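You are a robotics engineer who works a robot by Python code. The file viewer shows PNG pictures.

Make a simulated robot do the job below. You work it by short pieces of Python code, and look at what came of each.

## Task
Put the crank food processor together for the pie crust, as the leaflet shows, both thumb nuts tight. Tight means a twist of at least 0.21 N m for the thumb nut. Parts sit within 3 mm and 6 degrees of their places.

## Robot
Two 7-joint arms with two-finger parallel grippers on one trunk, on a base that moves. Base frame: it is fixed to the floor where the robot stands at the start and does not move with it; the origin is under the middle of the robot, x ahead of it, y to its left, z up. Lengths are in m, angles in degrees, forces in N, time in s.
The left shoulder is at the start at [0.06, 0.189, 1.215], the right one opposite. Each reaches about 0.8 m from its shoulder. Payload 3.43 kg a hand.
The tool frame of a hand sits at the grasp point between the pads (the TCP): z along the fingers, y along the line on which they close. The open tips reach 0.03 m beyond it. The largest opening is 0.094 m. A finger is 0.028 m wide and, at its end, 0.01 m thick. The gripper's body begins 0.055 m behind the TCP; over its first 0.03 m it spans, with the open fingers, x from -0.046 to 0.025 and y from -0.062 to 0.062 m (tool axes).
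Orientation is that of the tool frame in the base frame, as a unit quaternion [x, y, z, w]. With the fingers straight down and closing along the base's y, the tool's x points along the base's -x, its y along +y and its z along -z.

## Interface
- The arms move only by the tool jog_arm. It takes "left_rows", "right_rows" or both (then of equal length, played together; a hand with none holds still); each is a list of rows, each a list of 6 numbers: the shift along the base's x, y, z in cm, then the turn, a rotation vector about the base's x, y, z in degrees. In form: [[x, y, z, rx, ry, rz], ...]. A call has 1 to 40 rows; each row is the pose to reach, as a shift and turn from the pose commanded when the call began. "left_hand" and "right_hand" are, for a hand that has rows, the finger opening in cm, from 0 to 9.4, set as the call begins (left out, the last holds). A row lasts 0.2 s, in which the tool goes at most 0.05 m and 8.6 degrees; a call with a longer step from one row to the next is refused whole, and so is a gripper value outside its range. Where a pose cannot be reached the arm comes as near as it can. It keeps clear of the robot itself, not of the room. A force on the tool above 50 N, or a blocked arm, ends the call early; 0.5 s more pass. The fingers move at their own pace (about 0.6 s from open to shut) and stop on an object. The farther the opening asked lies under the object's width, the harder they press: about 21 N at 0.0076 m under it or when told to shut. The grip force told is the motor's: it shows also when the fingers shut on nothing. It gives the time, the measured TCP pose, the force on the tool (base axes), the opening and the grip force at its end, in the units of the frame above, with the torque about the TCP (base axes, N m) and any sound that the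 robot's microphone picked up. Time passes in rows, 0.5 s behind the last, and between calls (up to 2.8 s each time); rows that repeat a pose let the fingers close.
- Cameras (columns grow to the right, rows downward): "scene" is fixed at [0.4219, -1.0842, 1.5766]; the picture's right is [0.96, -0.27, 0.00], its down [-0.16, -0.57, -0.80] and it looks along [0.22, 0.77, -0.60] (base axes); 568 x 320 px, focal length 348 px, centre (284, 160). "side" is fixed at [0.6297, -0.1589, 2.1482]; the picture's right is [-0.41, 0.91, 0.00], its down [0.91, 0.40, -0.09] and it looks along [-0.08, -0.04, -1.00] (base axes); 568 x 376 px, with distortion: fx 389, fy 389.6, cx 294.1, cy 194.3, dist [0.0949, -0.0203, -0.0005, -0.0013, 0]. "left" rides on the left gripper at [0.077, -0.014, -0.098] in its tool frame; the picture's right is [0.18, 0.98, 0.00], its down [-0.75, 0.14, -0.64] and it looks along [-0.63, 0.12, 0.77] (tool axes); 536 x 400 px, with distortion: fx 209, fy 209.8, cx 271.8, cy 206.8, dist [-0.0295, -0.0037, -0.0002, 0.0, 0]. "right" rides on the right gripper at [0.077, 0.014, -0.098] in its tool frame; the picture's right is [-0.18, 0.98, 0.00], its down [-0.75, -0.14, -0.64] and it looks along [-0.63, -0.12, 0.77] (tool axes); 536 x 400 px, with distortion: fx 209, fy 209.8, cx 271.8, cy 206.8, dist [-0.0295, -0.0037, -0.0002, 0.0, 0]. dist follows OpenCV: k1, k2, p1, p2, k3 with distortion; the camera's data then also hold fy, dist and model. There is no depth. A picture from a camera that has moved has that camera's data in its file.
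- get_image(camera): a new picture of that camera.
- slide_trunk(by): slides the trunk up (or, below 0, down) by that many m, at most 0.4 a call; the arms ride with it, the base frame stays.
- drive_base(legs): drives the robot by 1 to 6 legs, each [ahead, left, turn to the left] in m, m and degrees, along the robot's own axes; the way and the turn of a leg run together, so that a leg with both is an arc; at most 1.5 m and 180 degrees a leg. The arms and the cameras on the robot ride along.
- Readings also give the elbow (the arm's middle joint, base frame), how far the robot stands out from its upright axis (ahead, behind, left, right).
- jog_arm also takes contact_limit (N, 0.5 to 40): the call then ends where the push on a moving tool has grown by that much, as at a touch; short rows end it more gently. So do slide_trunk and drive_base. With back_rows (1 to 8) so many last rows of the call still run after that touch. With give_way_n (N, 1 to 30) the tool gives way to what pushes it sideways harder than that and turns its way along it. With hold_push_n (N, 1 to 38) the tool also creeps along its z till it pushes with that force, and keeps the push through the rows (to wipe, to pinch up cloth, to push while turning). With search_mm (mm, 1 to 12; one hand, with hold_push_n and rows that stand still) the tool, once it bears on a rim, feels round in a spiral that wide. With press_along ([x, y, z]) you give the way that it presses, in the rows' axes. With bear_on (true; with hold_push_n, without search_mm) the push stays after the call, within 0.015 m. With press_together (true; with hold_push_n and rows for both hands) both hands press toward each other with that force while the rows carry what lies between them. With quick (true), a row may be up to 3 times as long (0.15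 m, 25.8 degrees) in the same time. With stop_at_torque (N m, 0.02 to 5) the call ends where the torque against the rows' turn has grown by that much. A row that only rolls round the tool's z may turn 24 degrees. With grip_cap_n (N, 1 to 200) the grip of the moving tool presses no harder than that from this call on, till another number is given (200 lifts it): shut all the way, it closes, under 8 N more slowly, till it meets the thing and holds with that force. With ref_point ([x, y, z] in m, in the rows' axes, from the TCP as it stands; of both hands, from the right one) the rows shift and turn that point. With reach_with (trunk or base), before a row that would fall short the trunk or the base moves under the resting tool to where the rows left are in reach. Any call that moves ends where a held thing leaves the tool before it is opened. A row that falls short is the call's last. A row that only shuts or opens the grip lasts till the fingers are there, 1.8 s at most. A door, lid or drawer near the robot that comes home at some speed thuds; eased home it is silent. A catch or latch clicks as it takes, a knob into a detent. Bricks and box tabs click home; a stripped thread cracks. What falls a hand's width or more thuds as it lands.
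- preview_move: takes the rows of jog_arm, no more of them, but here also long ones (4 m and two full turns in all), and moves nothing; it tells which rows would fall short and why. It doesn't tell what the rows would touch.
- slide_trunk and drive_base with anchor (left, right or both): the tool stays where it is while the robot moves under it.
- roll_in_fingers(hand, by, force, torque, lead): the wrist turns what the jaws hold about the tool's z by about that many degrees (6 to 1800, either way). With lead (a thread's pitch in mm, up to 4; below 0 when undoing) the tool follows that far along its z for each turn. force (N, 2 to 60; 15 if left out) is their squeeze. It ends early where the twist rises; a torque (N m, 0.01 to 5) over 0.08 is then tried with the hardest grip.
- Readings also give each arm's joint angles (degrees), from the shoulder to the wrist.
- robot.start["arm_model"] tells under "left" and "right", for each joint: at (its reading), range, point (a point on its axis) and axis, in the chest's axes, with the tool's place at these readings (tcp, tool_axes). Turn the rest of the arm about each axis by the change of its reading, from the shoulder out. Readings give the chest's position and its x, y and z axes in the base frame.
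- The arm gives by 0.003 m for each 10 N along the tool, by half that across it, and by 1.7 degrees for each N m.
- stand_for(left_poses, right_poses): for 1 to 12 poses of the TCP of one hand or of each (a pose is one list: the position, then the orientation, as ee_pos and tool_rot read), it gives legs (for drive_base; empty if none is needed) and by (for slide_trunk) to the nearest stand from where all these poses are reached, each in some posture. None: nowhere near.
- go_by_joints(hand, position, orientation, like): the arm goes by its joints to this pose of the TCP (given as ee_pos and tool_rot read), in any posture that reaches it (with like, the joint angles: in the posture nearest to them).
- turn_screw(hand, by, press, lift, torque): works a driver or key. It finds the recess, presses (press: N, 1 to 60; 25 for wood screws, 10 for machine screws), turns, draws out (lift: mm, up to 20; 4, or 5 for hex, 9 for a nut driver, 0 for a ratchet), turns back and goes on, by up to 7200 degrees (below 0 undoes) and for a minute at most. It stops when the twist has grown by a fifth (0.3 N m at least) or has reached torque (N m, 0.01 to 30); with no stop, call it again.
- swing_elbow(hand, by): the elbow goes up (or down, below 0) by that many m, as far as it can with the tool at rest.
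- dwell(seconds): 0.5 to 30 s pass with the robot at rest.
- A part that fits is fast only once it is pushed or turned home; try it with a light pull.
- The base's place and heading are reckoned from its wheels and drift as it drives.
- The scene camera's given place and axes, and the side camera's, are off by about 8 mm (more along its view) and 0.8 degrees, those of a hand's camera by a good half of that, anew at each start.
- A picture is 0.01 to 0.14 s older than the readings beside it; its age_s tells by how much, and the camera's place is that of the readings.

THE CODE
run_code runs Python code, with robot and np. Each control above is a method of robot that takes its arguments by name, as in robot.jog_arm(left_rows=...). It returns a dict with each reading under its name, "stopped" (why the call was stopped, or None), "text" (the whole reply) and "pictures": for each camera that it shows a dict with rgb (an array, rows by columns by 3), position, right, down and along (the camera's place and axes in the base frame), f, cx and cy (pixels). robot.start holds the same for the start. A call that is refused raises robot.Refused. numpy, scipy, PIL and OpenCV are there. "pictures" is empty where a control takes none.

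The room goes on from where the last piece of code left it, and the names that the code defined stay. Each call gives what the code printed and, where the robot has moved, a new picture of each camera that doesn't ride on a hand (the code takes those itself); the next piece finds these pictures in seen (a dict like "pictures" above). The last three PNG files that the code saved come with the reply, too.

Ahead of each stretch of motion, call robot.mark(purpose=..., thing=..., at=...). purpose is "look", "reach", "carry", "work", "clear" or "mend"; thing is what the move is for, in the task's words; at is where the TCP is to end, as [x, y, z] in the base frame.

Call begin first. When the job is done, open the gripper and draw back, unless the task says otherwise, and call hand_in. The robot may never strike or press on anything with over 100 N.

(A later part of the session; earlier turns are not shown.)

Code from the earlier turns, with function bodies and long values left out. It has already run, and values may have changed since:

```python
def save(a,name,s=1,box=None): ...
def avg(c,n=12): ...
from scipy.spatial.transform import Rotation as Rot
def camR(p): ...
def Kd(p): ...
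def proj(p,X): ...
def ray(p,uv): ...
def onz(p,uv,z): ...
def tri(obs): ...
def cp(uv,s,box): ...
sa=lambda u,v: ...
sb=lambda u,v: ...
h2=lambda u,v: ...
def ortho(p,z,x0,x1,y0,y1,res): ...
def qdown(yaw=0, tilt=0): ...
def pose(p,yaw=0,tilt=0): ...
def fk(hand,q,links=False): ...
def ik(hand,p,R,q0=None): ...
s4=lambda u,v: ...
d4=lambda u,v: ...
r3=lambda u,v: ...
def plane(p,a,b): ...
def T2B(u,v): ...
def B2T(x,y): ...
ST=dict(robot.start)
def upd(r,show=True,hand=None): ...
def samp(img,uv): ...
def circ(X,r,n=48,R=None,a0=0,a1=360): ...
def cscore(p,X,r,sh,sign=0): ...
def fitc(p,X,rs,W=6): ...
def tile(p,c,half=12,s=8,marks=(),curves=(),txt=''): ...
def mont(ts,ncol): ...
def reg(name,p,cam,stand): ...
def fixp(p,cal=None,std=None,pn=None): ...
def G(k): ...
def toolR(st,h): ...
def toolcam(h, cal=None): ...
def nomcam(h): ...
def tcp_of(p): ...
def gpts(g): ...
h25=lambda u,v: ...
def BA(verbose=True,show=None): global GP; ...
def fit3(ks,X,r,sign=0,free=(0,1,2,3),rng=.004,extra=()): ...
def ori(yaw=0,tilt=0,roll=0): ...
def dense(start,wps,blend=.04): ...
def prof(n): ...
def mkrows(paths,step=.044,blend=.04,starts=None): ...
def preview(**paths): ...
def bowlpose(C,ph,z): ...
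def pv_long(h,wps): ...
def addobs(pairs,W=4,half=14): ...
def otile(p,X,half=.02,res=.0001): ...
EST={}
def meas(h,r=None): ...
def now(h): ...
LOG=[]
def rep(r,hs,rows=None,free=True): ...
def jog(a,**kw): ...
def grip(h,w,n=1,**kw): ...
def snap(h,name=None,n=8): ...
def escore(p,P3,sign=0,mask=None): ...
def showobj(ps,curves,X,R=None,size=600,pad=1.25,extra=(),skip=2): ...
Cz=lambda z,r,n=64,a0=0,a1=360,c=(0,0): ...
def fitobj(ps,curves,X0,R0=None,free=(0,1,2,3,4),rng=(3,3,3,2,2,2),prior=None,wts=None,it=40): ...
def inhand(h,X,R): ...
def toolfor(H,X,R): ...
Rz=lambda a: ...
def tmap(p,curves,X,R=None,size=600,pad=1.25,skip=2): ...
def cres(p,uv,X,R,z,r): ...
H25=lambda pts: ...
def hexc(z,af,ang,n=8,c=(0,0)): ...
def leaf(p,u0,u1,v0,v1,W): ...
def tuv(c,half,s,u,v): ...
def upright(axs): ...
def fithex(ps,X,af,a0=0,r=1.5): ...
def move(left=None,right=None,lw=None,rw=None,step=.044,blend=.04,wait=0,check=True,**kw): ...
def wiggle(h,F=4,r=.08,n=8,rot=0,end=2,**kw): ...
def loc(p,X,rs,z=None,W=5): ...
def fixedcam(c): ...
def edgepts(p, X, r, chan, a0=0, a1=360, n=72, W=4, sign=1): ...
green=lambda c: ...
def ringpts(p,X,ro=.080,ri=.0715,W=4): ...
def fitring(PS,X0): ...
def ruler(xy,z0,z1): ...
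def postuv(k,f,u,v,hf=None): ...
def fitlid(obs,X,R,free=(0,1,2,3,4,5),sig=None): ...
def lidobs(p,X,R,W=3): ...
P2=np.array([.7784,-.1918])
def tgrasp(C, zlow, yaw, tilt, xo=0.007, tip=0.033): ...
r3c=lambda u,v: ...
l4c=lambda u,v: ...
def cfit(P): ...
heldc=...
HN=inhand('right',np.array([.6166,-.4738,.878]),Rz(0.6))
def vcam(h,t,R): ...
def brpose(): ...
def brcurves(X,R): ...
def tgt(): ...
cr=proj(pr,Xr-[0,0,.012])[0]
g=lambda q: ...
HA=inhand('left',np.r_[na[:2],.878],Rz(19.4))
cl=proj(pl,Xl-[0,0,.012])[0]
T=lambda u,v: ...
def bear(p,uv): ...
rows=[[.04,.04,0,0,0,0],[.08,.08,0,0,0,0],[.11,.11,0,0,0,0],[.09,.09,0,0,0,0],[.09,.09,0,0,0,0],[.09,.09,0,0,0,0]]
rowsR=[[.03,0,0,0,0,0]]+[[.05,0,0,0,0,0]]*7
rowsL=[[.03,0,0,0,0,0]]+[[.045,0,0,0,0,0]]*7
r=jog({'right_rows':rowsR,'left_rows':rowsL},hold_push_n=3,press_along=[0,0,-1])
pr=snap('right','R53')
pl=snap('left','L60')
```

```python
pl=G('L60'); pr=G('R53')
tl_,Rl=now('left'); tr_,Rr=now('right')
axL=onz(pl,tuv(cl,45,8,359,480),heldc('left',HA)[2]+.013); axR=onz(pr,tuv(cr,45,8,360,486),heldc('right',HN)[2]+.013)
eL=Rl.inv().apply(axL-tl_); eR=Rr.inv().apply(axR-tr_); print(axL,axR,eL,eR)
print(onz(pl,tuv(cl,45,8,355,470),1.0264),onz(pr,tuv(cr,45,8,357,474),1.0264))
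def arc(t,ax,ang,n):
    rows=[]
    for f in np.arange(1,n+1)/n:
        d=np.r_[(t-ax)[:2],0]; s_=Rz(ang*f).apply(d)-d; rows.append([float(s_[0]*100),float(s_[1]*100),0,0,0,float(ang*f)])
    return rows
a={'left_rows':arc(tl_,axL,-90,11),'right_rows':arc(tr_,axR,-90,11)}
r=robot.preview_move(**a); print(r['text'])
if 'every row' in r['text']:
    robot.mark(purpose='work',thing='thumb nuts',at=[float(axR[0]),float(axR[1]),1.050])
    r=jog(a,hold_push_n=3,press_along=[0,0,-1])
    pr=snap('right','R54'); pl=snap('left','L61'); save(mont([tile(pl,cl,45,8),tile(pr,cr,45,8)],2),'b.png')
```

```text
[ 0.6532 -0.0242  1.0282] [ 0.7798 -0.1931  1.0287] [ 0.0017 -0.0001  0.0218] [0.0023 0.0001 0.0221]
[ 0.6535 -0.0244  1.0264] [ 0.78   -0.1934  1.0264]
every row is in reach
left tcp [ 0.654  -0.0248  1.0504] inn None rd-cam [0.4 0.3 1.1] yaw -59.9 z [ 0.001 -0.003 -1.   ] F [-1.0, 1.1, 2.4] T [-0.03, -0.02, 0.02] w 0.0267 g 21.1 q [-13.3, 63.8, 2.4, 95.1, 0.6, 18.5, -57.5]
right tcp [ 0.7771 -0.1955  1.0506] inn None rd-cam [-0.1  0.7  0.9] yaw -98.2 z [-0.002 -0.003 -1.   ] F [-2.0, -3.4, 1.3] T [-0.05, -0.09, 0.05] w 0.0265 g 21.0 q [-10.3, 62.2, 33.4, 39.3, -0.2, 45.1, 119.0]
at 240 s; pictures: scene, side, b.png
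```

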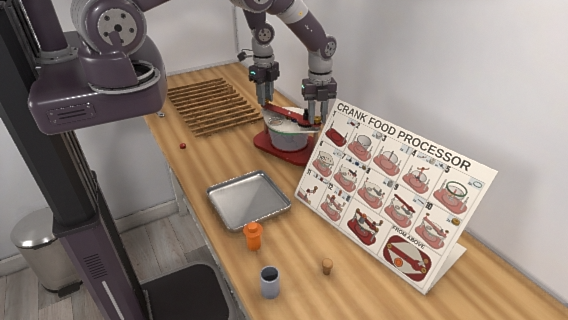

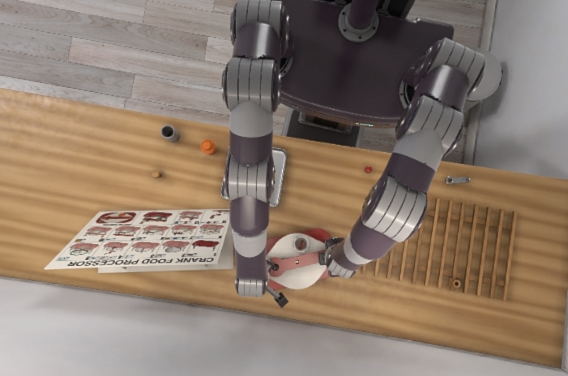

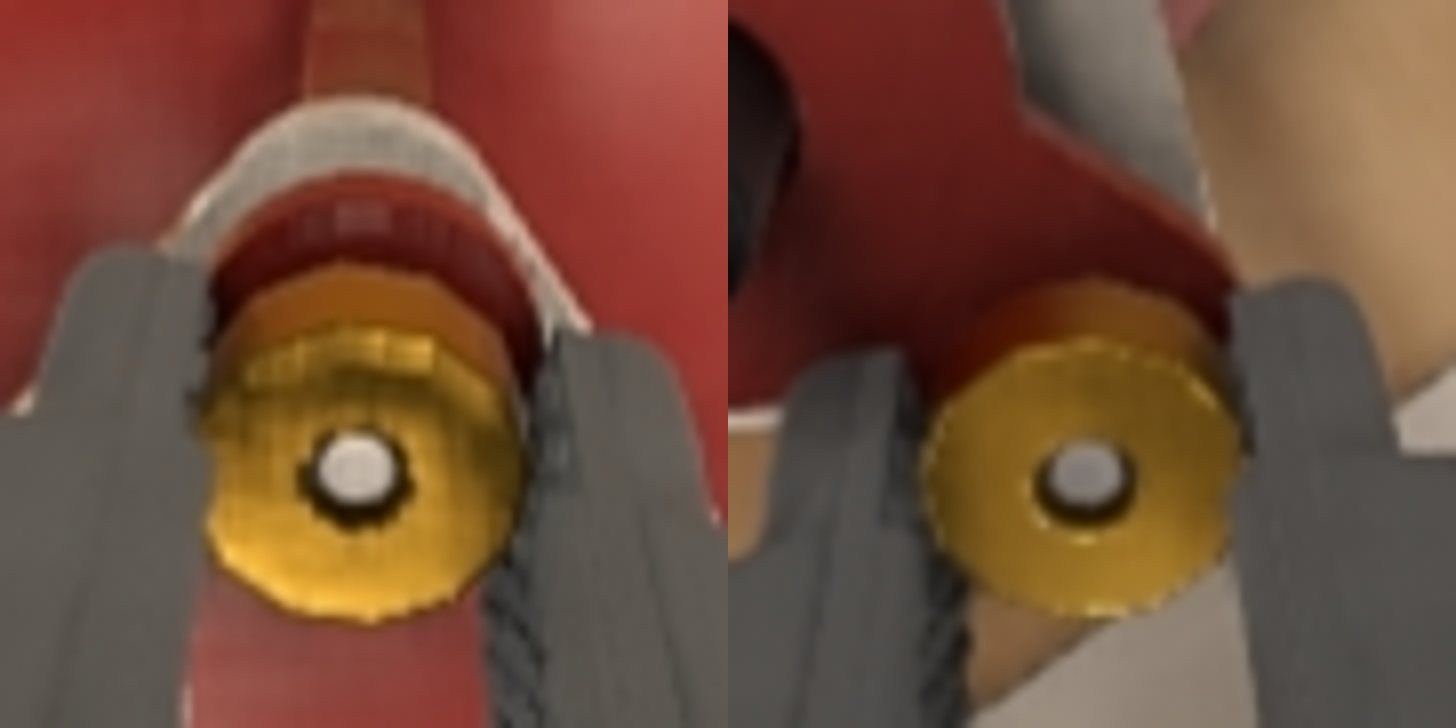

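```python
tl_,Rl=now('left'); tr_,Rr=now('right')
sL=Rl.apply([.0017,0,0])[:2]+[-.00015,.00015]; sR=Rr.apply([.0023,0,0])[:2]+[-.0003,-.0005]
def back(s_,ang=90,n=4,dz=0): return [[float(s_[0]*100),float(s_[1]*100),dz,0,0,0]]+[[float(s_[0]*100),float(s_[1]*100),dz,0,0,ang*k/n] for k in range(1,n+1)]
aL=[[0]*6]+back(sL); aR=[[0]*6]+back(sR)
r=jog({'left_rows':aL,'right_rows':aR,'left_hand':3.6,'right_hand':3.6})
pr=snap('right','R55'); pl=snap('left','L62')
def nutpic(p,h):
    t,R=p['tcp']; return tile(p,np.array([270,175]) if h=='left' else np.array([274,178]),30,11,curves=[proj(p,circ(t+R.apply([0,0,.022]),.0045,12)),proj(p,circ(t+R.apply([0,0,.022]),.014,24))])
t0=ST['clock'] if 'clock' in ST else None
r=robot.roll_in_fingers(hand='left',by=360,force=15,torque=0.05,lead=1.25); print(r['text']); rep(r,['left'])
p2=snap('left','L63')
save(mont([nutpic(pl,'left'),nutpic(pr,'right'),nutpic(p2,'left')],2),'b.png')
```

```text
left tcp [ 0.6532 -0.023   1.0493] inn [ 0.5  0.3 -2.7] rd-cam [-1.3  0.1  2.4] yaw 30.1 z [ 0.004 -0.    -1.   ] F [-0.4, 0.4, -0.5] T [0.0, 0.0, -0.01] w 0.0363 g 0.0 q [-13.2, 62.6, 4.8, 94.1, 0.0, 17.9, 33.0]
right tcp [ 0.7774 -0.1927  1.0506] inn [ 0.7  2.6 -0.1] rd-cam [-0.3  0.8  2.5] yaw -8.3 z [ 0.001 -0.    -1.   ] F [0.1, 0.2, 0.5] T [0.0, 0.01, 0.02] w 0.0364 g 0.0 q [-10.6, 62.5, 32.2, 40.6, 0.2, 44.6, 29.2]
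clock: 261.8
left_ee_pos: [0.6528, -0.0226, 1.0495]
left_tool_rot: [0.966, 0.26, 0.001, 0.001]
left_ft_force: [0.4, -0.1, 0.5]
left_mean force: [-0.4, -0.18, 0.21]
left_wrist_torque: [0.0, -0.02, -0.03]
left_width: 0.0416
left_gripper_force: 0.1
left_joint angles: [-13.2, 53.8, 19.5, 85.8, 0.0, 20.6, -146.9]
left_elbow: [0.52, -0.0188, 1.4927]
right_ee_pos: [0.7779, -0.1911, 1.0514]
right_tool_rot: [0.073, 0.997, 0.001, -0.001]
right_ft_force: [-0.8, -0.8, 0.1]
right_mean force: [-0.09, 0.01, -0.03]
right_wrist_torque: [0.02, -0.01, 0.0]
right_width: 0.0364
right_gripper_force: 0.1
right_joint angles: [-10.5, 60.8, 32.6, 41.5, 0.2, 45.1, 29.1]
right_elbow: [0.5724, -0.2677, 1.4219]
trunk travel left (down, up): [-0.971, 0.019]
robot x, y, heading: [0.2037, -0.1979, 10.2]
stands out: [0.614, 0.263, 0.268, 0.267]
chest position: [0.2084, -0.1984, 1.3891]
chest axes: [[0.9838, 0.1793, -0.0025], [-0.1793, 0.9838, 0.0], [0.0025, 0.0004, 1.0]]
stops so far: 1
fingers rolled: 360.0
strokes: 3
left tcp [ 0.6529 -0.0227  1.0482] inn None rd-cam [-0.3  0.2  2.5] yaw -149.9 z [ 0.003 -0.    -1.   ] F [-0.4, -0.18, 0.21] T [0.0, -0.02, -0.03] w 0.0416 g 0.1 q [-13.2, 53.8, 19.5, 85.8, 0.0, 20.6, -146.9]
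{'fingers rolled': 360.0, 'strokes': 3}
at 262 s; pictures: scene, side, b.png
```

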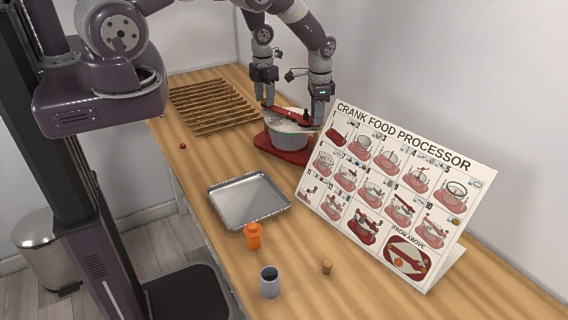

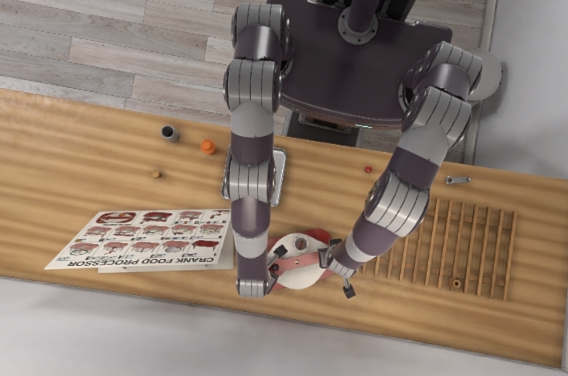

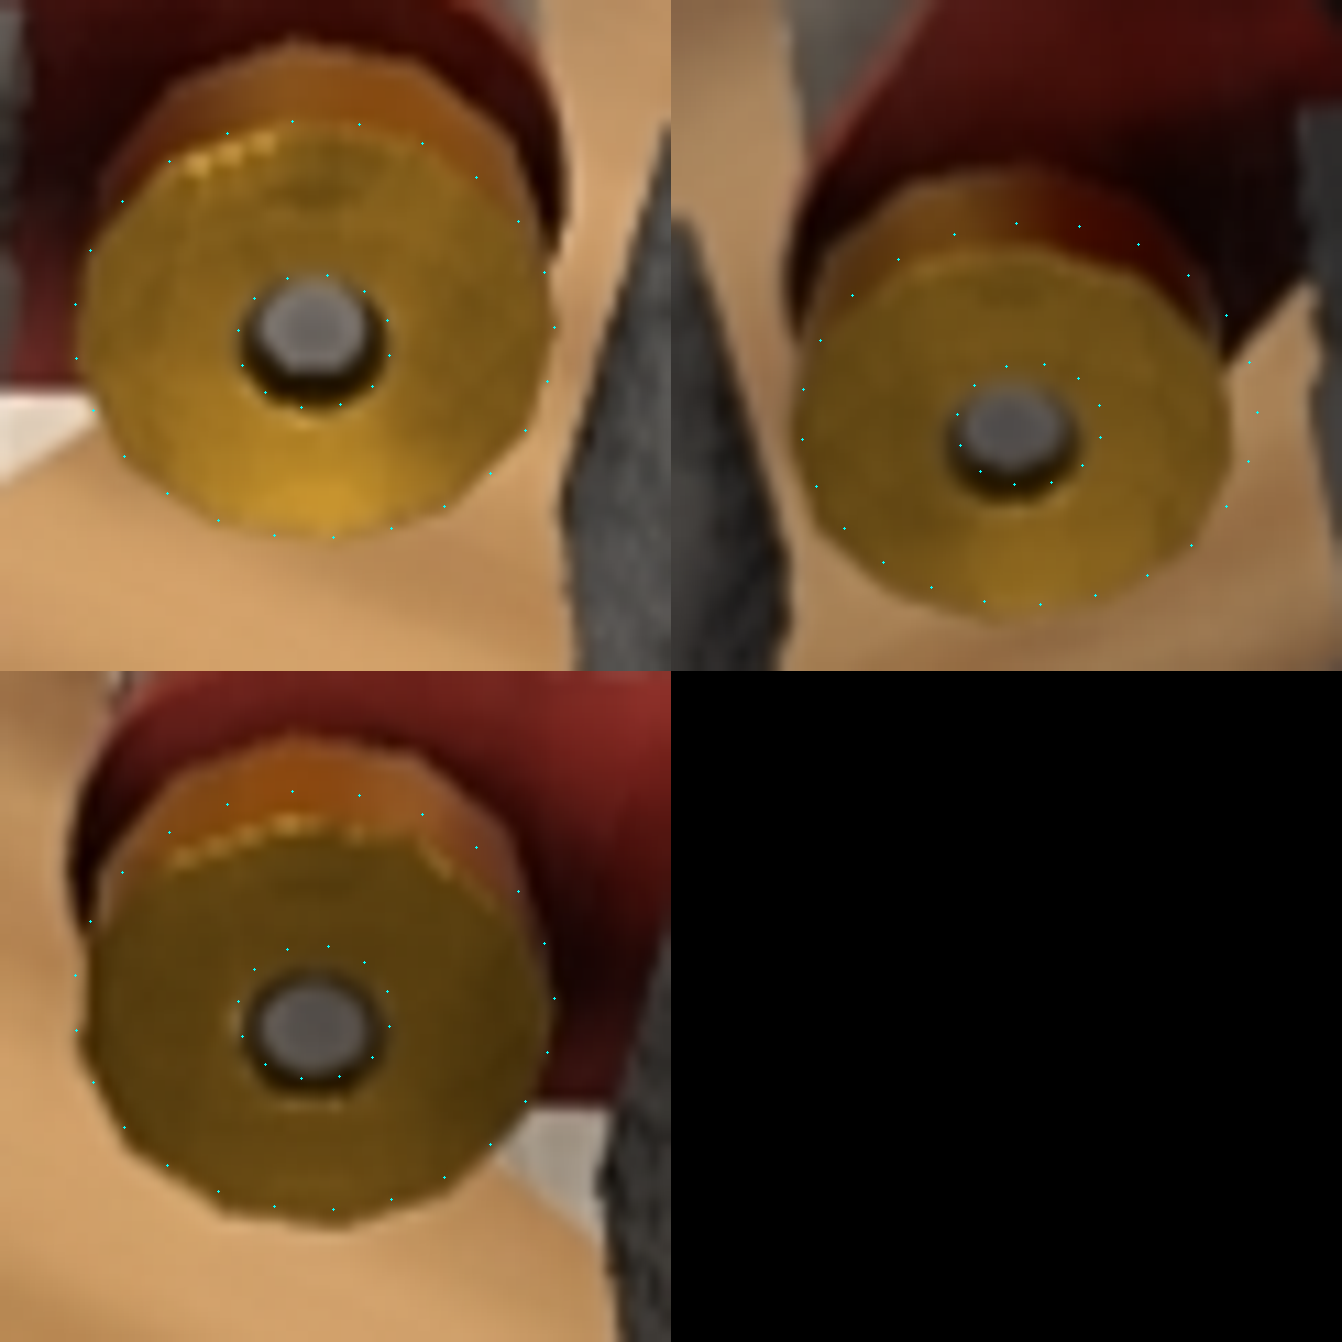

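```python
NUT={'left':450.,'right':90.}; NLOG=[]
def rows_turn(ang,n,wait,s_=(0,0),dz=0):
    return [[float(s_[0]*100),float(s_[1]*100),0,0,0,0]]*wait+[[float(s_[0]*100),float(s_[1]*100),float(dz*100*k/n),0,0,float(ang*k/n)] for k in range(1,n+1)]
def brief(r,hs,tag):
    for h in hs:
        q=Rot.from_quat(r[h+'_tool_rot']).as_matrix()
        print(tag,h[0],'t',r['clock'],'n',NUT[h],'p',r[h+'_ee_pos'],'yaw %.1f'%np.degrees(np.arctan2(-q[0,1],q[1,1])),'F',r[h+'_ft_force'],'T',r[h+'_wrist_torque'],'w',r[h+'_width'],'g',r[h+'_gripper_force'],r['stopped'] or '',r.get('sound',''))
# left turns back a quarter; right centres on its nut
r=robot.jog_arm(left_rows=rows_turn(90,4,1,(-.0007,-.0004))[1:],right_rows=[[.085,-.113,0,0,0,0]]*4,left_hand=3.3,right_hand=3.3); brief(r,['left','right'],'back')
def stroke(hs,ang=90,n=4,w=2.35,tq=.08):
    a={h+'_rows':rows_turn(-ang,n,2,dz=-.00125*ang/360) for h in hs}; a.update({h+'_hand':w for h in hs})
    r=robot.jog_arm(**a,stop_at_torque=tq)
    if not r['stopped']:
        for h in hs: NUT[h]+=ang
    brief(r,hs,'turn'); NLOG.append(r); return r
def ret(hs,ang=90,s_={},dz={}):
    a={h+'_rows':rows_turn(ang,4,1,s_.get(h,(0,0)),dz.get(h,0)) for h in hs}; a.update({h+'_hand':3.3 for h in hs})
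    r=robot.jog_arm(**a); brief(r,hs,'back'); return r
B=['left','right']
r=stroke(B)
if not r['stopped']:
    r=ret(B); rep(r,B)
pl=snap('left','L64'); pr=snap('right','R56'); save(mont([nutpic(pl,'left'),nutpic(pr,'right')],2),'b.png')
```

```text
back l t 263.0 n 450.0 p [0.6503, -0.0247, 1.0494] yaw -59.8 F [0.5, 0.3, 0.6] T [0.01, -0.02, 0.05] w 0.0328 g 0.1  
back r t 263.0 n 90.0 p [0.7786, -0.1919, 1.0489] yaw -7.9 F [-0.2, 0.5, 0.5] T [0.02, 0.02, -0.01] w 0.0335 g 0.1  
turn l t 264.9 n 540.0 p [0.6514, -0.024, 1.0473] yaw -150.2 F [2.0, 4.1, 0.0] T [0.05, -0.05, -0.01] w 0.0271 g 8.4  
turn r t 264.9 n 180.0 p [0.7771, -0.1932, 1.0509] yaw -98.2 F [-2.6, -4.4, 1.4] T [-0.11, -0.03, 0.02] w 0.0267 g 8.7  
back l t 267.5 n 540.0 p [0.6518, -0.0243, 1.0487] yaw -59.7 F [-0.8, -0.2, 0.3] T [0.03, 0.0, 0.04] w 0.0327 g 0.2  
back r t 267.5 n 180.0 p [0.7792, -0.1908, 1.0493] yaw -7.8 F [0.4, 0.0, 0.7] T [0.01, 0.02, 0.04] w 0.0327 g 0.1  
left tcp [ 0.6516 -0.0241  1.0479] inn None rd-cam [ 0.4 -0.4  1.6] yaw -59.8 z [-0.002  0.006 -1.   ] F [-0.8, -0.2, 0.3] T [0.03, 0.0, 0.04] w 0.0327 g 0.2 q [-13.6, 52.4, 22.6, 83.5, -0.8, 21.5, -55.7]
right tcp [ 0.7791 -0.1925  1.0494] inn None rd-cam [ 0.2  3.5 -0.2] yaw -7.7 z [ 0.005 -0.001 -1.   ] F [0.4, 0.0, 0.7] T [0.01, 0.02, 0.04] w 0.0327 g 0.1 q [-10.4, 61.2, 30.8, 43.6, -0.1, 43.9, 28.6]
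at 267 s; pictures: scene, side, b.png
```

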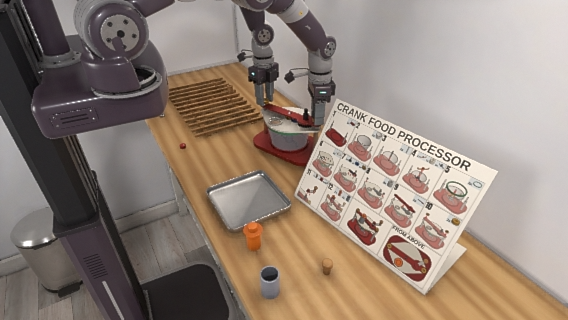

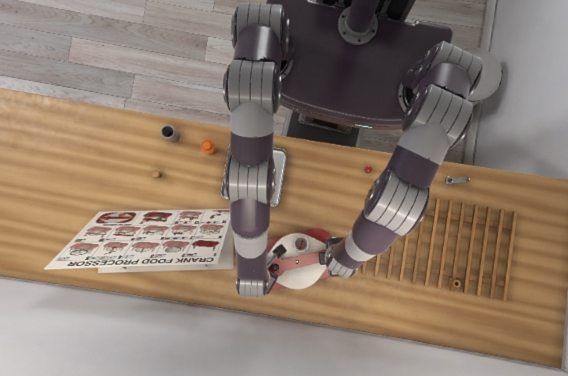

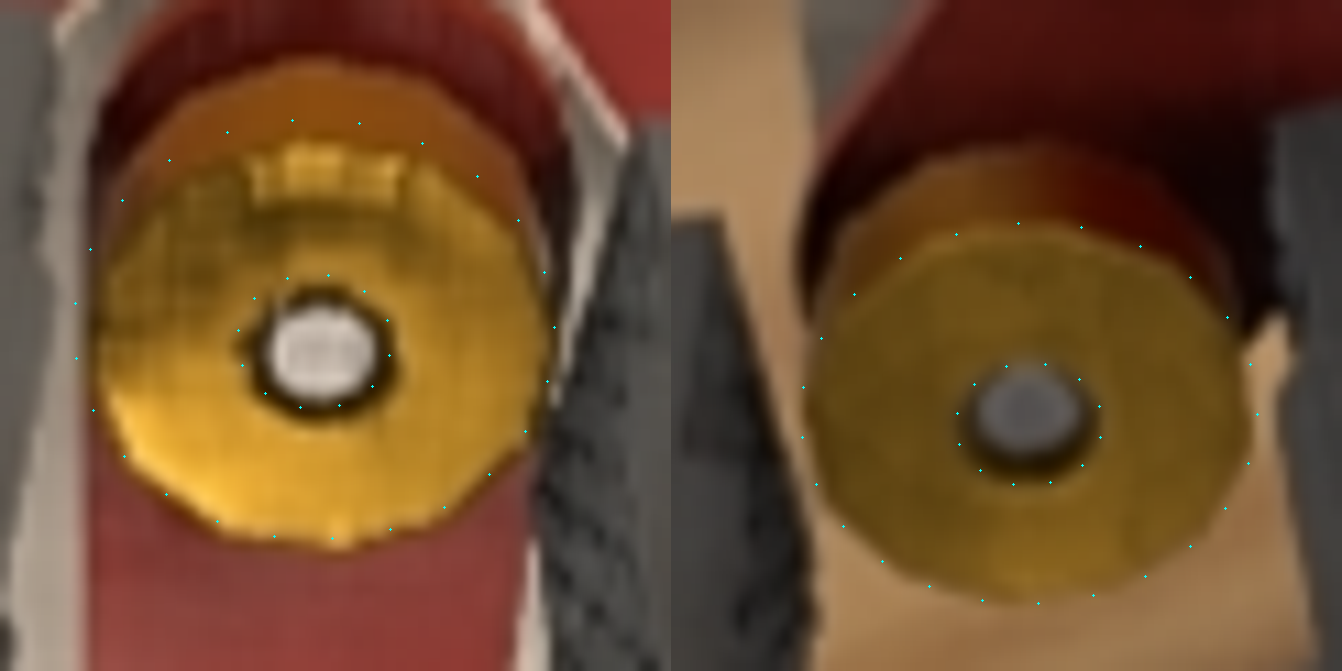

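```python
def ecc(F,gain=.7,k=5000.):
    d=-np.array(F[:2])/k; return gain*np.array([-(d[0]+d[1])/2,(d[0]-d[1])/2])
def cycle(hs,first=None,**kw):
    r=stroke(hs,**kw)
    if r['stopped']: return r
    s_={h:np.clip(ecc(r[h+'_ft_force'],.5),-.0005,.0005) for h in hs}
    dz={h:float(np.clip((r[h+'_ft_force'][2]-.5)*.00008,-.0002,.0002)) for h in hs}
    ret(hs,s_=s_,dz=dz); return r
def stroke(hs,ang=90,n=4,w=2.35,tq=.08,s_={}):
    a={h+'_rows':rows_turn(-ang,n,2,s_.get(h,(0,0)),dz=-.00125*ang/360) for h in hs}; a.update({h+'_hand':w for h in hs})
    r=robot.jog_arm(**a,stop_at_torque=tq)
    if not r['stopped']:
        for h in hs: NUT[h]+=ang
    brief(r,hs,'turn'); NLOG.append(r); return r
r=cycle(B,s_={'left':(.0006,.0002),'right':(-.0007,-.0002)})
for i in range(5):
    if r['stopped']: break
    r=cycle(B)
rr=robot.get_image(camera='left')
for h in B: EST[h]=meas(h)
pl=snap('left','L65'); pr=snap('right','R57'); save(mont([nutpic(pl,'left'),nutpic(pr,'right')],2),'b.png')
```

```text
turn l t 269.3 n 630.0 p [0.6519, -0.0238, 1.0485] yaw -150.0 F [-0.4, -1.1, 0.8] T [-0.05, -0.04, 0.04] w 0.0271 g 8.3  
turn r t 269.3 n 270.0 p [0.7774, -0.1923, 1.0489] yaw -98.3 F [-2.1, -1.3, 1.1] T [-0.04, -0.03, 0.06] w 0.0268 g 8.8  
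back l t 271.0 n 630.0 p [0.6513, -0.0233, 1.0489] yaw -59.8 F [1.0, -0.1, -0.3] T [-0.01, 0.01, 0.0] w 0.0331 g 0.0  
back r t 271.0 n 270.0 p [0.7777, -0.1919, 1.049] yaw -7.9 F [0.0, 0.0, 0.7] T [-0.01, 0.02, 0.01] w 0.033 g 0.1  
turn l t 272.9 n 720.0 p [0.6517, -0.0238, 1.0486] yaw -150.2 F [3.8, 0.7, -0.5] T [0.0, -0.04, 0.04] w 0.0269 g 8.4  
turn r t 272.9 n 360.0 p [0.7776, -0.192, 1.0485] yaw -98.4 F [-1.8, -1.2, 0.1] T [-0.04, -0.02, 0.02] w 0.0269 g 8.2  
back l t 274.6 n 720.0 p [0.6525, -0.0237, 1.0478] yaw -59.8 F [-0.4, 0.2, 0.1] T [0.01, -0.01, 0.0] w 0.0328 g 0.1  
back r t 274.6 n 360.0 p [0.7773, -0.1923, 1.0487] yaw -7.9 F [0.0, -0.1, -0.4] T [0.03, 0.0, 0.05] w 0.0325 g 0.0  
turn l t 276.5 n 810.0 p [0.6517, -0.0244, 1.0467] yaw -150.0 F [-0.1, -2.6, -0.2] T [0.01, -0.02, 0.03] w 0.0267 g 8.4  
turn r t 276.5 n 450.0 p [0.7788, -0.1924, 1.0483] yaw -98.6 F [1.1, 2.7, 0.9] T [0.03, -0.06, 0.07] w 0.0271 g 8.5  
back l t 278.4 n 810.0 p [0.6508, -0.024, 1.0456] yaw -59.7 F [-0.8, -0.1, 0.0] T [0.03, 0.03, 0.01] w 0.0326 g 0.0  
back r t 278.4 n 450.0 p [0.779, -0.1923, 1.0486] yaw -7.8 F [0.4, 0.1, -0.5] T [0.01, -0.03, 0.01] w 0.0327 g 0.0  
turn l t 280.2 n 900.0 p [0.651, -0.0236, 1.0456] yaw -150.1 F [-0.7, -2.4, 0.6] T [-0.01, 0.05, 0.01] w 0.0269 g 8.2  
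turn r t 280.2 n 540.0 p [0.7788, -0.1927, 1.0483] yaw -98.3 F [-0.1, 2.2, 0.9] T [0.04, 0.01, -0.01] w 0.0269 g 8.9  
back l t 281.7 n 900.0 p [0.6511, -0.0243, 1.0461] yaw -60.0 F [-0.3, 0.5, 0.2] T [-0.01, -0.03, 0.03] w 0.0328 g 0.1  
back r t 281.7 n 540.0 p [0.7785, -0.1922, 1.0484] yaw -8.0 F [-0.1, -0.2, -0.1] T [0.01, -0.01, -0.01] w 0.0328 g 0.1  
turn l t 283.6 n 990.0 p [0.6507, -0.0238, 1.0459] yaw -150.1 F [-3.2, -1.3, 0.3] T [0.06, 0.05, 0.01] w 0.0267 g 8.9  
turn r t 283.6 n 630.0 p [0.7787, -0.1923, 1.048] yaw -98.0 F [-0.1, 2.2, 0.3] T [0.04, 0.0, -0.02] w 0.0268 g 8.5  
back l t 285.3 n 990.0 p [0.6508, -0.0236, 1.0454] yaw -59.5 F [0.0, 0.1, 0.0] T [0.0, 0.0, -0.02] w 0.0328 g 0.1  
back r t 285.3 n 630.0 p [0.7784, -0.1926, 1.0468] yaw -7.9 F [-0.2, 0.0, -0.6] T [0.0, -0.03, 0.02] w 0.0326 g 0.0  
turn l t 287.2 n 1080.0 p [0.651, -0.0236, 1.0453] yaw -150.2 F [1.2, 1.3, 0.2] T [0.04, -0.11, 0.05] w 0.0267 g 8.6  
turn r t 287.2 n 720.0 p [0.778, -0.1921, 1.0467] yaw -98.3 F [-0.5, 0.5, 0.7] T [-0.03, -0.02, 0.01] w 0.0269 g 8.2  
back l t 288.9 n 1080.0 p [0.6507, -0.024, 1.0457] yaw -59.6 F [0.2, -0.3, 0.0] T [0.0, 0.01, 0.02] w 0.0328 g 0.1  
back r t 288.9 n 720.0 p [0.7787, -0.1925, 1.0471] yaw -8.0 F [0.7, 0.2, -0.6] T [0.01, 0.02, -0.02] w 0.0329 g 0.0
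at 289 s; pictures: scene, side, b.png
```

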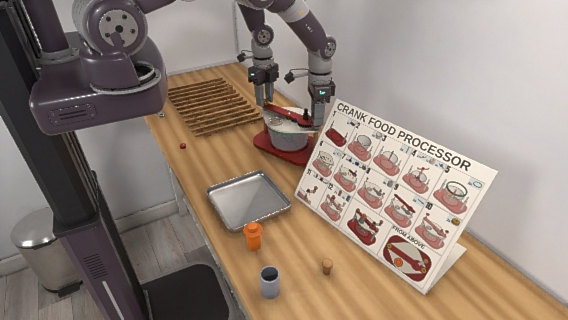

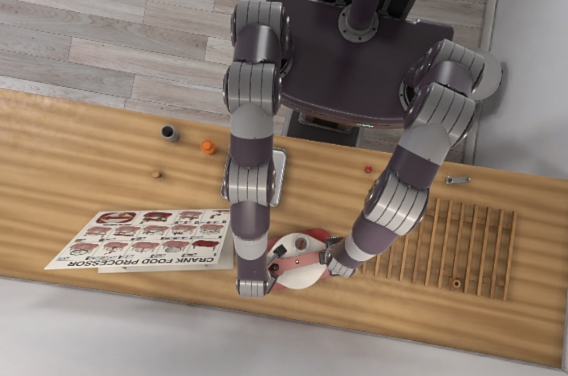

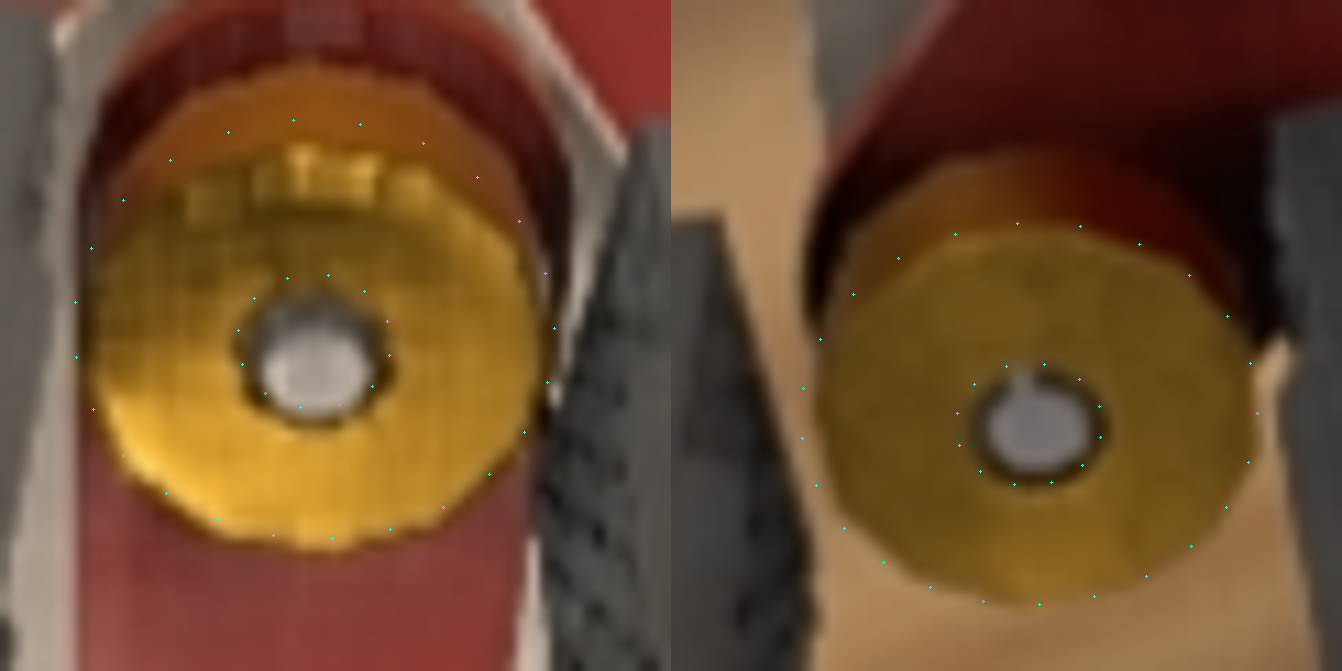

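```python
def cycle(hs,**kw):
    r=stroke(hs,**kw)
    if r['stopped'] or max(r[h+'_wrist_torque'][2] for h in hs)>.11: r['end']=True; return r
    s_={h:np.clip(ecc(r[h+'_ft_force'],.25),-.0003,.0003) for h in hs}
    dz={h:float(np.clip((r[h+'_ft_force'][2]-.5)*.00008,-.0002,.0002)) for h in hs}
    ret(hs,s_=s_,dz=dz); return r
for i in range(11):
    r=cycle(B)
    if r.get('end'): break
print(r['text'])
for h in B: EST[h]=meas(h)
pl=snap('left','L66'); pr=snap('right','R58'); save(mont([nutpic(pl,'left'),nutpic(pr,'right')],2),'b.png')
```

```text
turn l t 290.8 n 1170.0 p [0.651, -0.0237, 1.0454] yaw -150.2 F [0.7, 2.8, 3.6] T [0.02, -0.01, 0.01] w 0.0271 g 8.2  
turn r t 290.8 n 810.0 p [0.7771, -0.1915, 1.0476] yaw -98.0 F [-0.5, -0.9, 0.3] T [-0.02, -0.03, -0.05] w 0.0266 g 8.6  
back l t 292.5 n 1170.0 p [0.6507, -0.0247, 1.0459] yaw -60.0 F [-0.3, -0.7, -0.5] T [0.01, -0.01, 0.01] w 0.0326 g 0.0  
back r t 292.5 n 810.0 p [0.7772, -0.1913, 1.0473] yaw -8.0 F [0.7, 0.0, 0.0] T [-0.04, 0.01, -0.02] w 0.0328 g 0.0  
turn l t 294.5 n 1260.0 p [0.6502, -0.0243, 1.0458] yaw -150.3 F [-3.3, -0.5, -0.1] T [0.05, 0.11, 0.0] w 0.0268 g 8.9  
turn r t 294.5 n 900.0 p [0.7784, -0.1927, 1.0464] yaw -98.0 F [-0.3, -1.7, 0.1] T [0.01, -0.05, 0.0] w 0.0267 g 8.5  
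back l t 296.2 n 1260.0 p [0.6508, -0.0234, 1.0459] yaw -59.8 F [0.0, -0.4, -0.3] T [0.0, -0.01, 0.01] w 0.0329 g 0.0  
back r t 296.2 n 900.0 p [0.7784, -0.1916, 1.047] yaw -8.0 F [0.1, 0.1, 0.6] T [0.0, -0.01, 0.02] w 0.0327 g 0.0  
turn l t 298.3 n 1350.0 p [0.6506, -0.0241, 1.0453] yaw -150.3 F [1.1, -1.2, 0.7] T [0.02, 0.02, -0.02] w 0.0267 g 8.3  
turn r t 298.3 n 990.0 p [0.7776, -0.1919, 1.0462] yaw -98.4 F [-1.4, -2.1, 1.1] T [-0.06, -0.03, -0.01] w 0.0266 g 8.2  
back l t 300.0 n 1350.0 p [0.6507, -0.0244, 1.0453] yaw -59.5 F [0.4, 0.7, -0.4] T [-0.02, 0.02, 0.0] w 0.0329 g 0.1  
back r t 300.0 n 990.0 p [0.7772, -0.1909, 1.0471] yaw -8.0 F [-0.4, -0.9, -0.7] T [-0.01, 0.02, -0.03] w 0.0329 g 0.1  
turn l t 302.1 n 1350.0 p [0.6507, -0.0241, 1.045] yaw -145.2 F [-0.3, -0.1, -0.1] T [-0.06, -0.07, -0.07] w 0.0271 g 8.4 stopped in row 6 (left hand): the torque grew by the amount asked; the commanded pose is now the measured one 
turn r t 302.1 n 990.0 p [0.7772, -0.1914, 1.0466] yaw -93.4 F [-1.1, -1.2, -0.2] T [0.0, -0.04, 0.01] w 0.0271 g 8.5 stopped in row 6 (left hand): the torque grew by the amount asked; the commanded pose is now the measured one 
clock: 302.1
left_ee_pos: [0.6507, -0.0241, 1.045]
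left_tool_rot: [0.954, 0.299, 0.001, -0.001]
left_ft_force: [-0.3, -0.1, -0.1]
left_wrist_torque: [-0.06, -0.07, -0.07]
left_width: 0.0271
left_gripper_force: 8.4
left_joint angles: [-13.4, 51.5, 27.6, 79.1, -0.6, 21.6, -141.7]
left_elbow: [0.5173, -0.0188, 1.4898]
right_ee_pos: [0.7772, -0.1914, 1.0466]
right_tool_rot: [0.728, 0.686, -0.004, 0.002]
right_ft_force: [-1.1, -1.2, -0.2]
right_wrist_torque: [0.0, -0.04, 0.01]
right_width: 0.0271
right_gripper_force: 8.5
right_joint angles: [-10.6, 64.2, 26.7, 45.6, -0.4, 43.6, 114.6]
right_elbow: [0.5772, -0.2644, 1.4284]
left joints allow a turn about the tool's z of: [30.0, -310.0]
right joints allow a turn about the tool's z of: [50.0, -280.0]
trunk travel left (down, up): [-0.967, 0.023]
robot x, y, heading: [0.2037, -0.1979, 10.2]
stands out: [0.62, 0.263, 0.267, 0.267]
chest position: [0.2076, -0.1996, 1.3945]
chest axes: [[0.9838, 0.1793, -0.0023], [-0.1793, 0.9838, 0.0003], [0.0023, 0.0002, 1.0]]
stops so far: 1
stopped in row 6 (left hand): the torque grew by the amount asked; the commanded pose is now the measured one
at 302 s; pictures: scene, side, b.png
```

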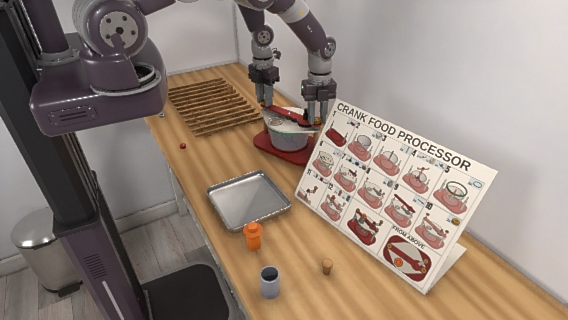

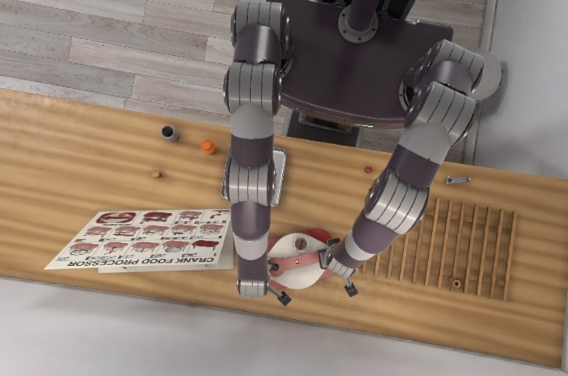

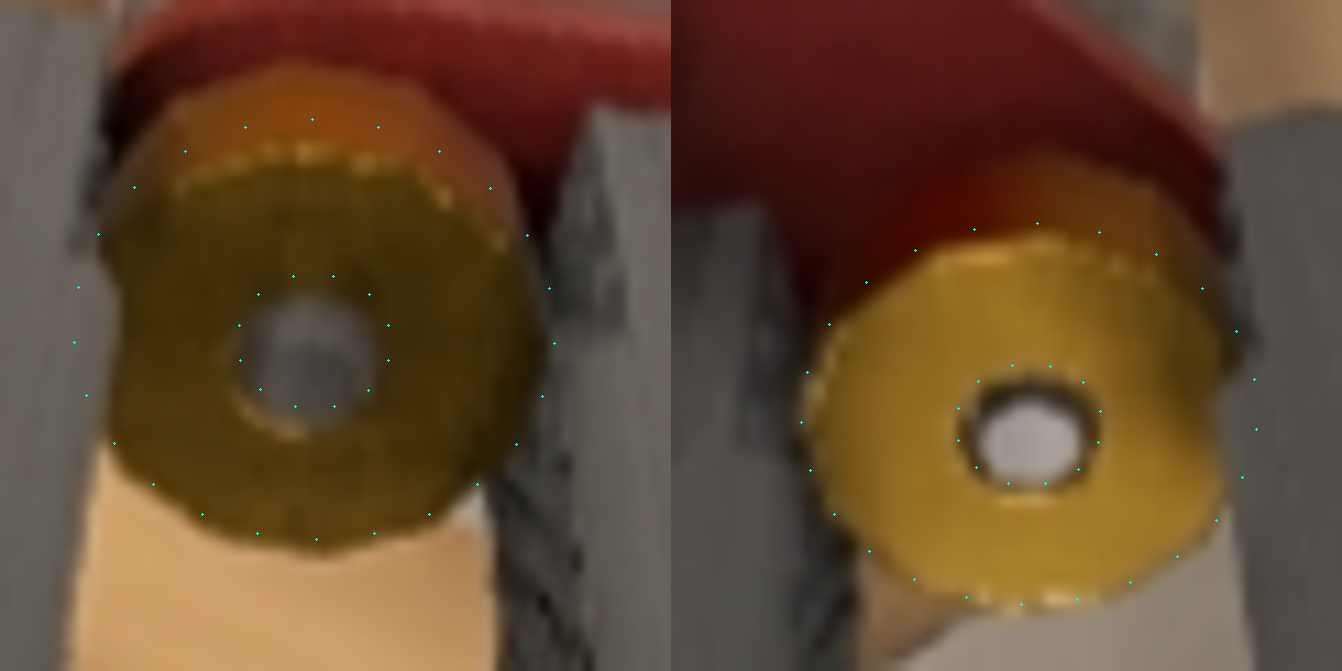

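```python
NUT['left']+=85; NUT['right']+=85
ret(B,ang=90)
a={'left_rows':rows_turn(-60,15,2,dz=-.0001),'right_rows':rows_turn(-60,15,2,dz=-.0002),'left_hand':0,'right_hand':2.35}
r=robot.jog_arm(**a,stop_at_torque=.27); brief(r,B,'slow'); print(r['text'][-600:])
```

```text
back l t 303.8 n 1435.0 p [0.651, -0.0223, 1.0449] yaw -55.1 F [-0.8, 0.1, 0.8] T [-0.04, 0.03, 0.01] w 0.0327 g 0.0  
back r t 303.8 n 1075.0 p [0.7775, -0.1913, 1.0472] yaw -3.0 F [-0.3, -0.2, 0.3] T [0.03, -0.03, 0.03] w 0.033 g 0.1  
slow l t 307.9 n 1435.0 p [0.6515, -0.0225, 1.0447] yaw -114.9 F [0.5, 2.5, -0.6] T [0.01, -0.05, 0.21] w 0.0265 g 20.9  
slow r t 307.9 n 1075.0 p [0.7776, -0.191, 1.0469] yaw -63.3 F [-0.9, -2.1, 0.5] T [-0.02, -0.03, 0.03] w 0.027 g 8.3  
.1, 0.5]
right_wrist_torque: [-0.02, -0.03, 0.03]
right_width: 0.027
right_gripper_force: 8.3
right_joint angles: [-10.7, 64.6, 25.7, 46.6, -0.7, 43.1, 84.8]
right_elbow: [0.5785, -0.2657, 1.4288]
left joints allow a turn about the tool's z of: [60.0, -280.0]
right joints allow a turn about the tool's z of: [80.0, -250.0]
trunk travel left (down, up): [-0.967, 0.023]
robot x, y, heading: [0.2037, -0.1979, 10.2]
stands out: [0.619, 0.263, 0.268, 0.267]
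chest position: [0.2077, -0.1992, 1.3945]
chest axes: [[0.9838, 0.1793, -0.0024], [-0.1793, 0.9838, 0.0], [0.0024, 0.0005, 1.0]]
stops so far: 1
at 308 s; pictures: scene, side
```

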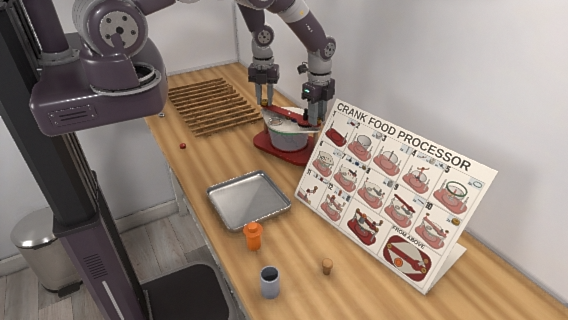

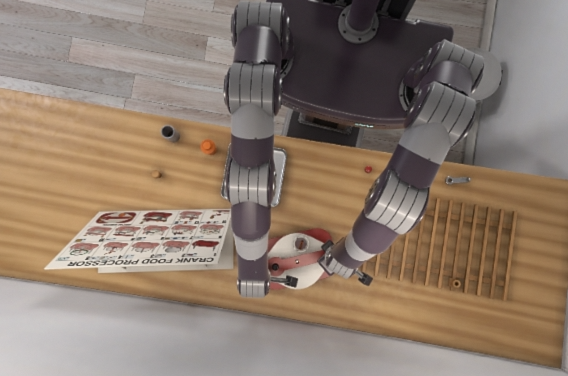

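```python
NUT['left']+=60; NUT['right']+=60
for h in B: EST[h]=meas(h)
p1=snap('left','L67')
a={'left_rows':rows_turn(-24,6,0)+[[0,0,0,0,0,-24.]]*2,'right_rows':rows_turn(-30,6,0,dz=-.0001)+[[0,0,-.01,0,0,-30.]]*2}
r=robot.jog_arm(**a,stop_at_torque=.14); brief(r,B,'slow')
for h in B: EST[h]=meas(h)
p2=snap('left','L68'); save(mont([nutpic(p1,'left'),nutpic(p2,'left')],2),'b.png')
print([k for k in r if 'mean' in k or 'torque' in k]); gi=robot.get_image(camera='left'); print(gi.keys())
```

```text
slow l t 310.0 n 1495.0 p [0.6525, -0.0236, 1.0458] yaw -138.9 F [0.4, 3.3, -0.9] T [0.01, -0.03, 0.21] w 0.0265 g 20.8  
slow r t 310.0 n 1135.0 p [0.7774, -0.191, 1.0467] yaw -93.4 F [-2.0, -3.8, 2.2] T [-0.05, -0.01, 0.05] w 0.027 g 8.3  
['left_mean force', 'left_wrist_torque', 'right_mean force', 'right_wrist_torque']
dict_keys(['stopped', 'text', 'taken', 'pictures'])
at 310 s; pictures: scene, side, b.png
```

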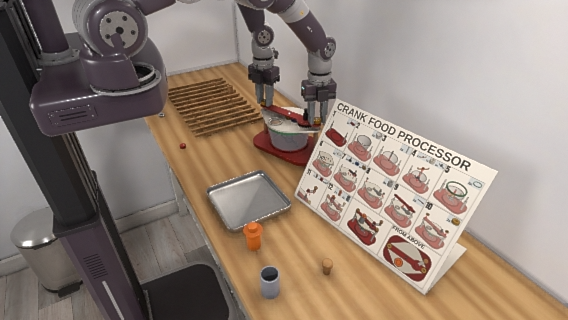

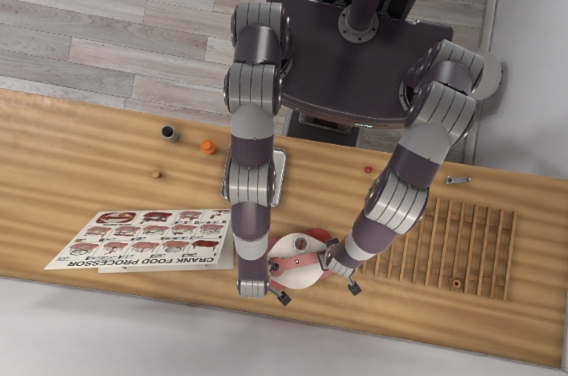

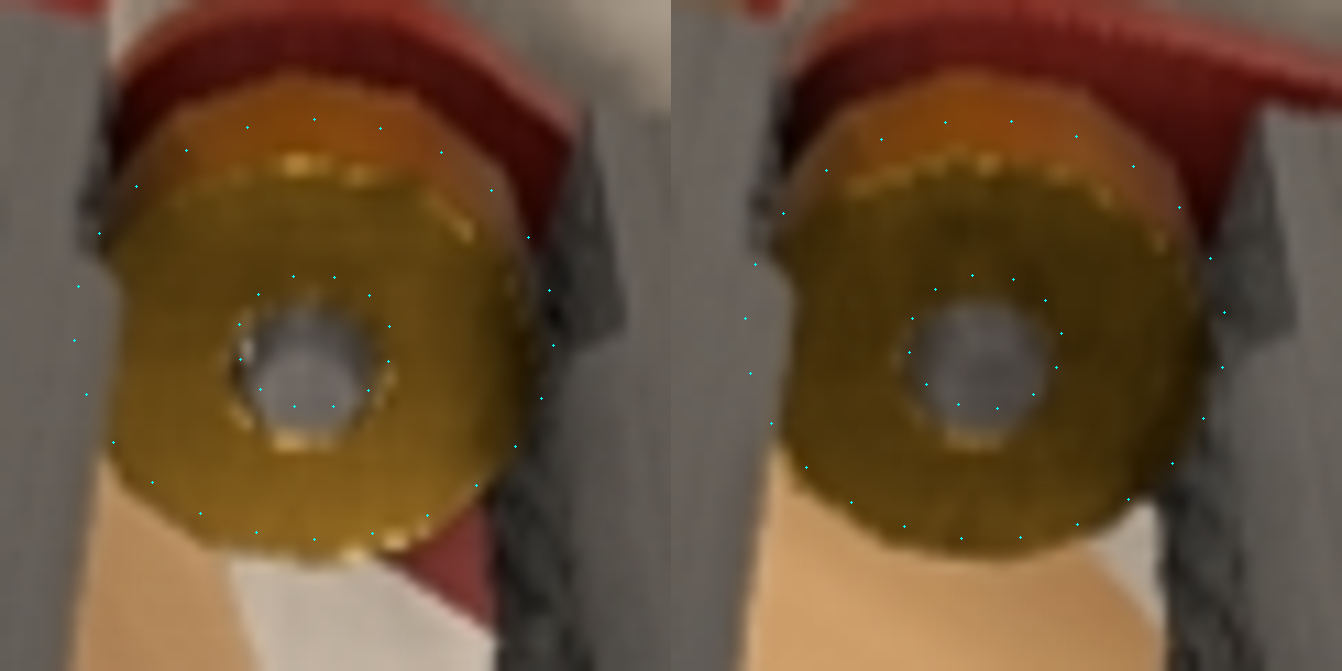

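```python
NUT['left']+=24; NUT['right']+=30
sR=ecc([-2,-3,0],.5)
a={'left_rows':rows_turn(-24,6,0),'right_rows':rows_turn(90,4,1,sR)+[rows_turn(90,4,1,sR)[-1]],'right_hand':3.3}
r=robot.jog_arm(**a,stop_at_torque=.2); brief(r,B,'slow')
if not r['stopped']: NUT['left']+=24
for i in range(2):
    r=robot.dwell(seconds=.5); brief(r,['left'],'hold')
for h in B: EST[h]=meas(h)
p2=snap('left','L69'); save(mont([nutpic(p2,'left')],2),'b.png')
```

```text
slow l t 312.7 n 1519.0 p [0.6524, -0.0238, 1.0457] yaw -162.6 F [-0.7, -0.8, 0.4] T [-0.05, 0.02, 0.29] w 0.0265 g 21.3  
slow r t 312.7 n 1165.0 p [0.7771, -0.1909, 1.0472] yaw -3.4 F [0.0, 0.6, -0.6] T [0.02, 0.01, 0.01] w 0.0329 g 0.0  
hold l t 313.2 n 1543.0 p [0.6524, -0.0238, 1.0457] yaw -163.0 F [-1.1, -1.7, -0.3] T [-0.02, 0.01, 0.17] w 0.0265 g 21.3  
hold l t 313.7 n 1543.0 p [0.6524, -0.0238, 1.0457] yaw -163.0 F [0.0, -1.1, 0.7] T [-0.03, -0.03, 0.13] w 0.0265 g 21.2
at 314 s; pictures: scene, side, b.png
```

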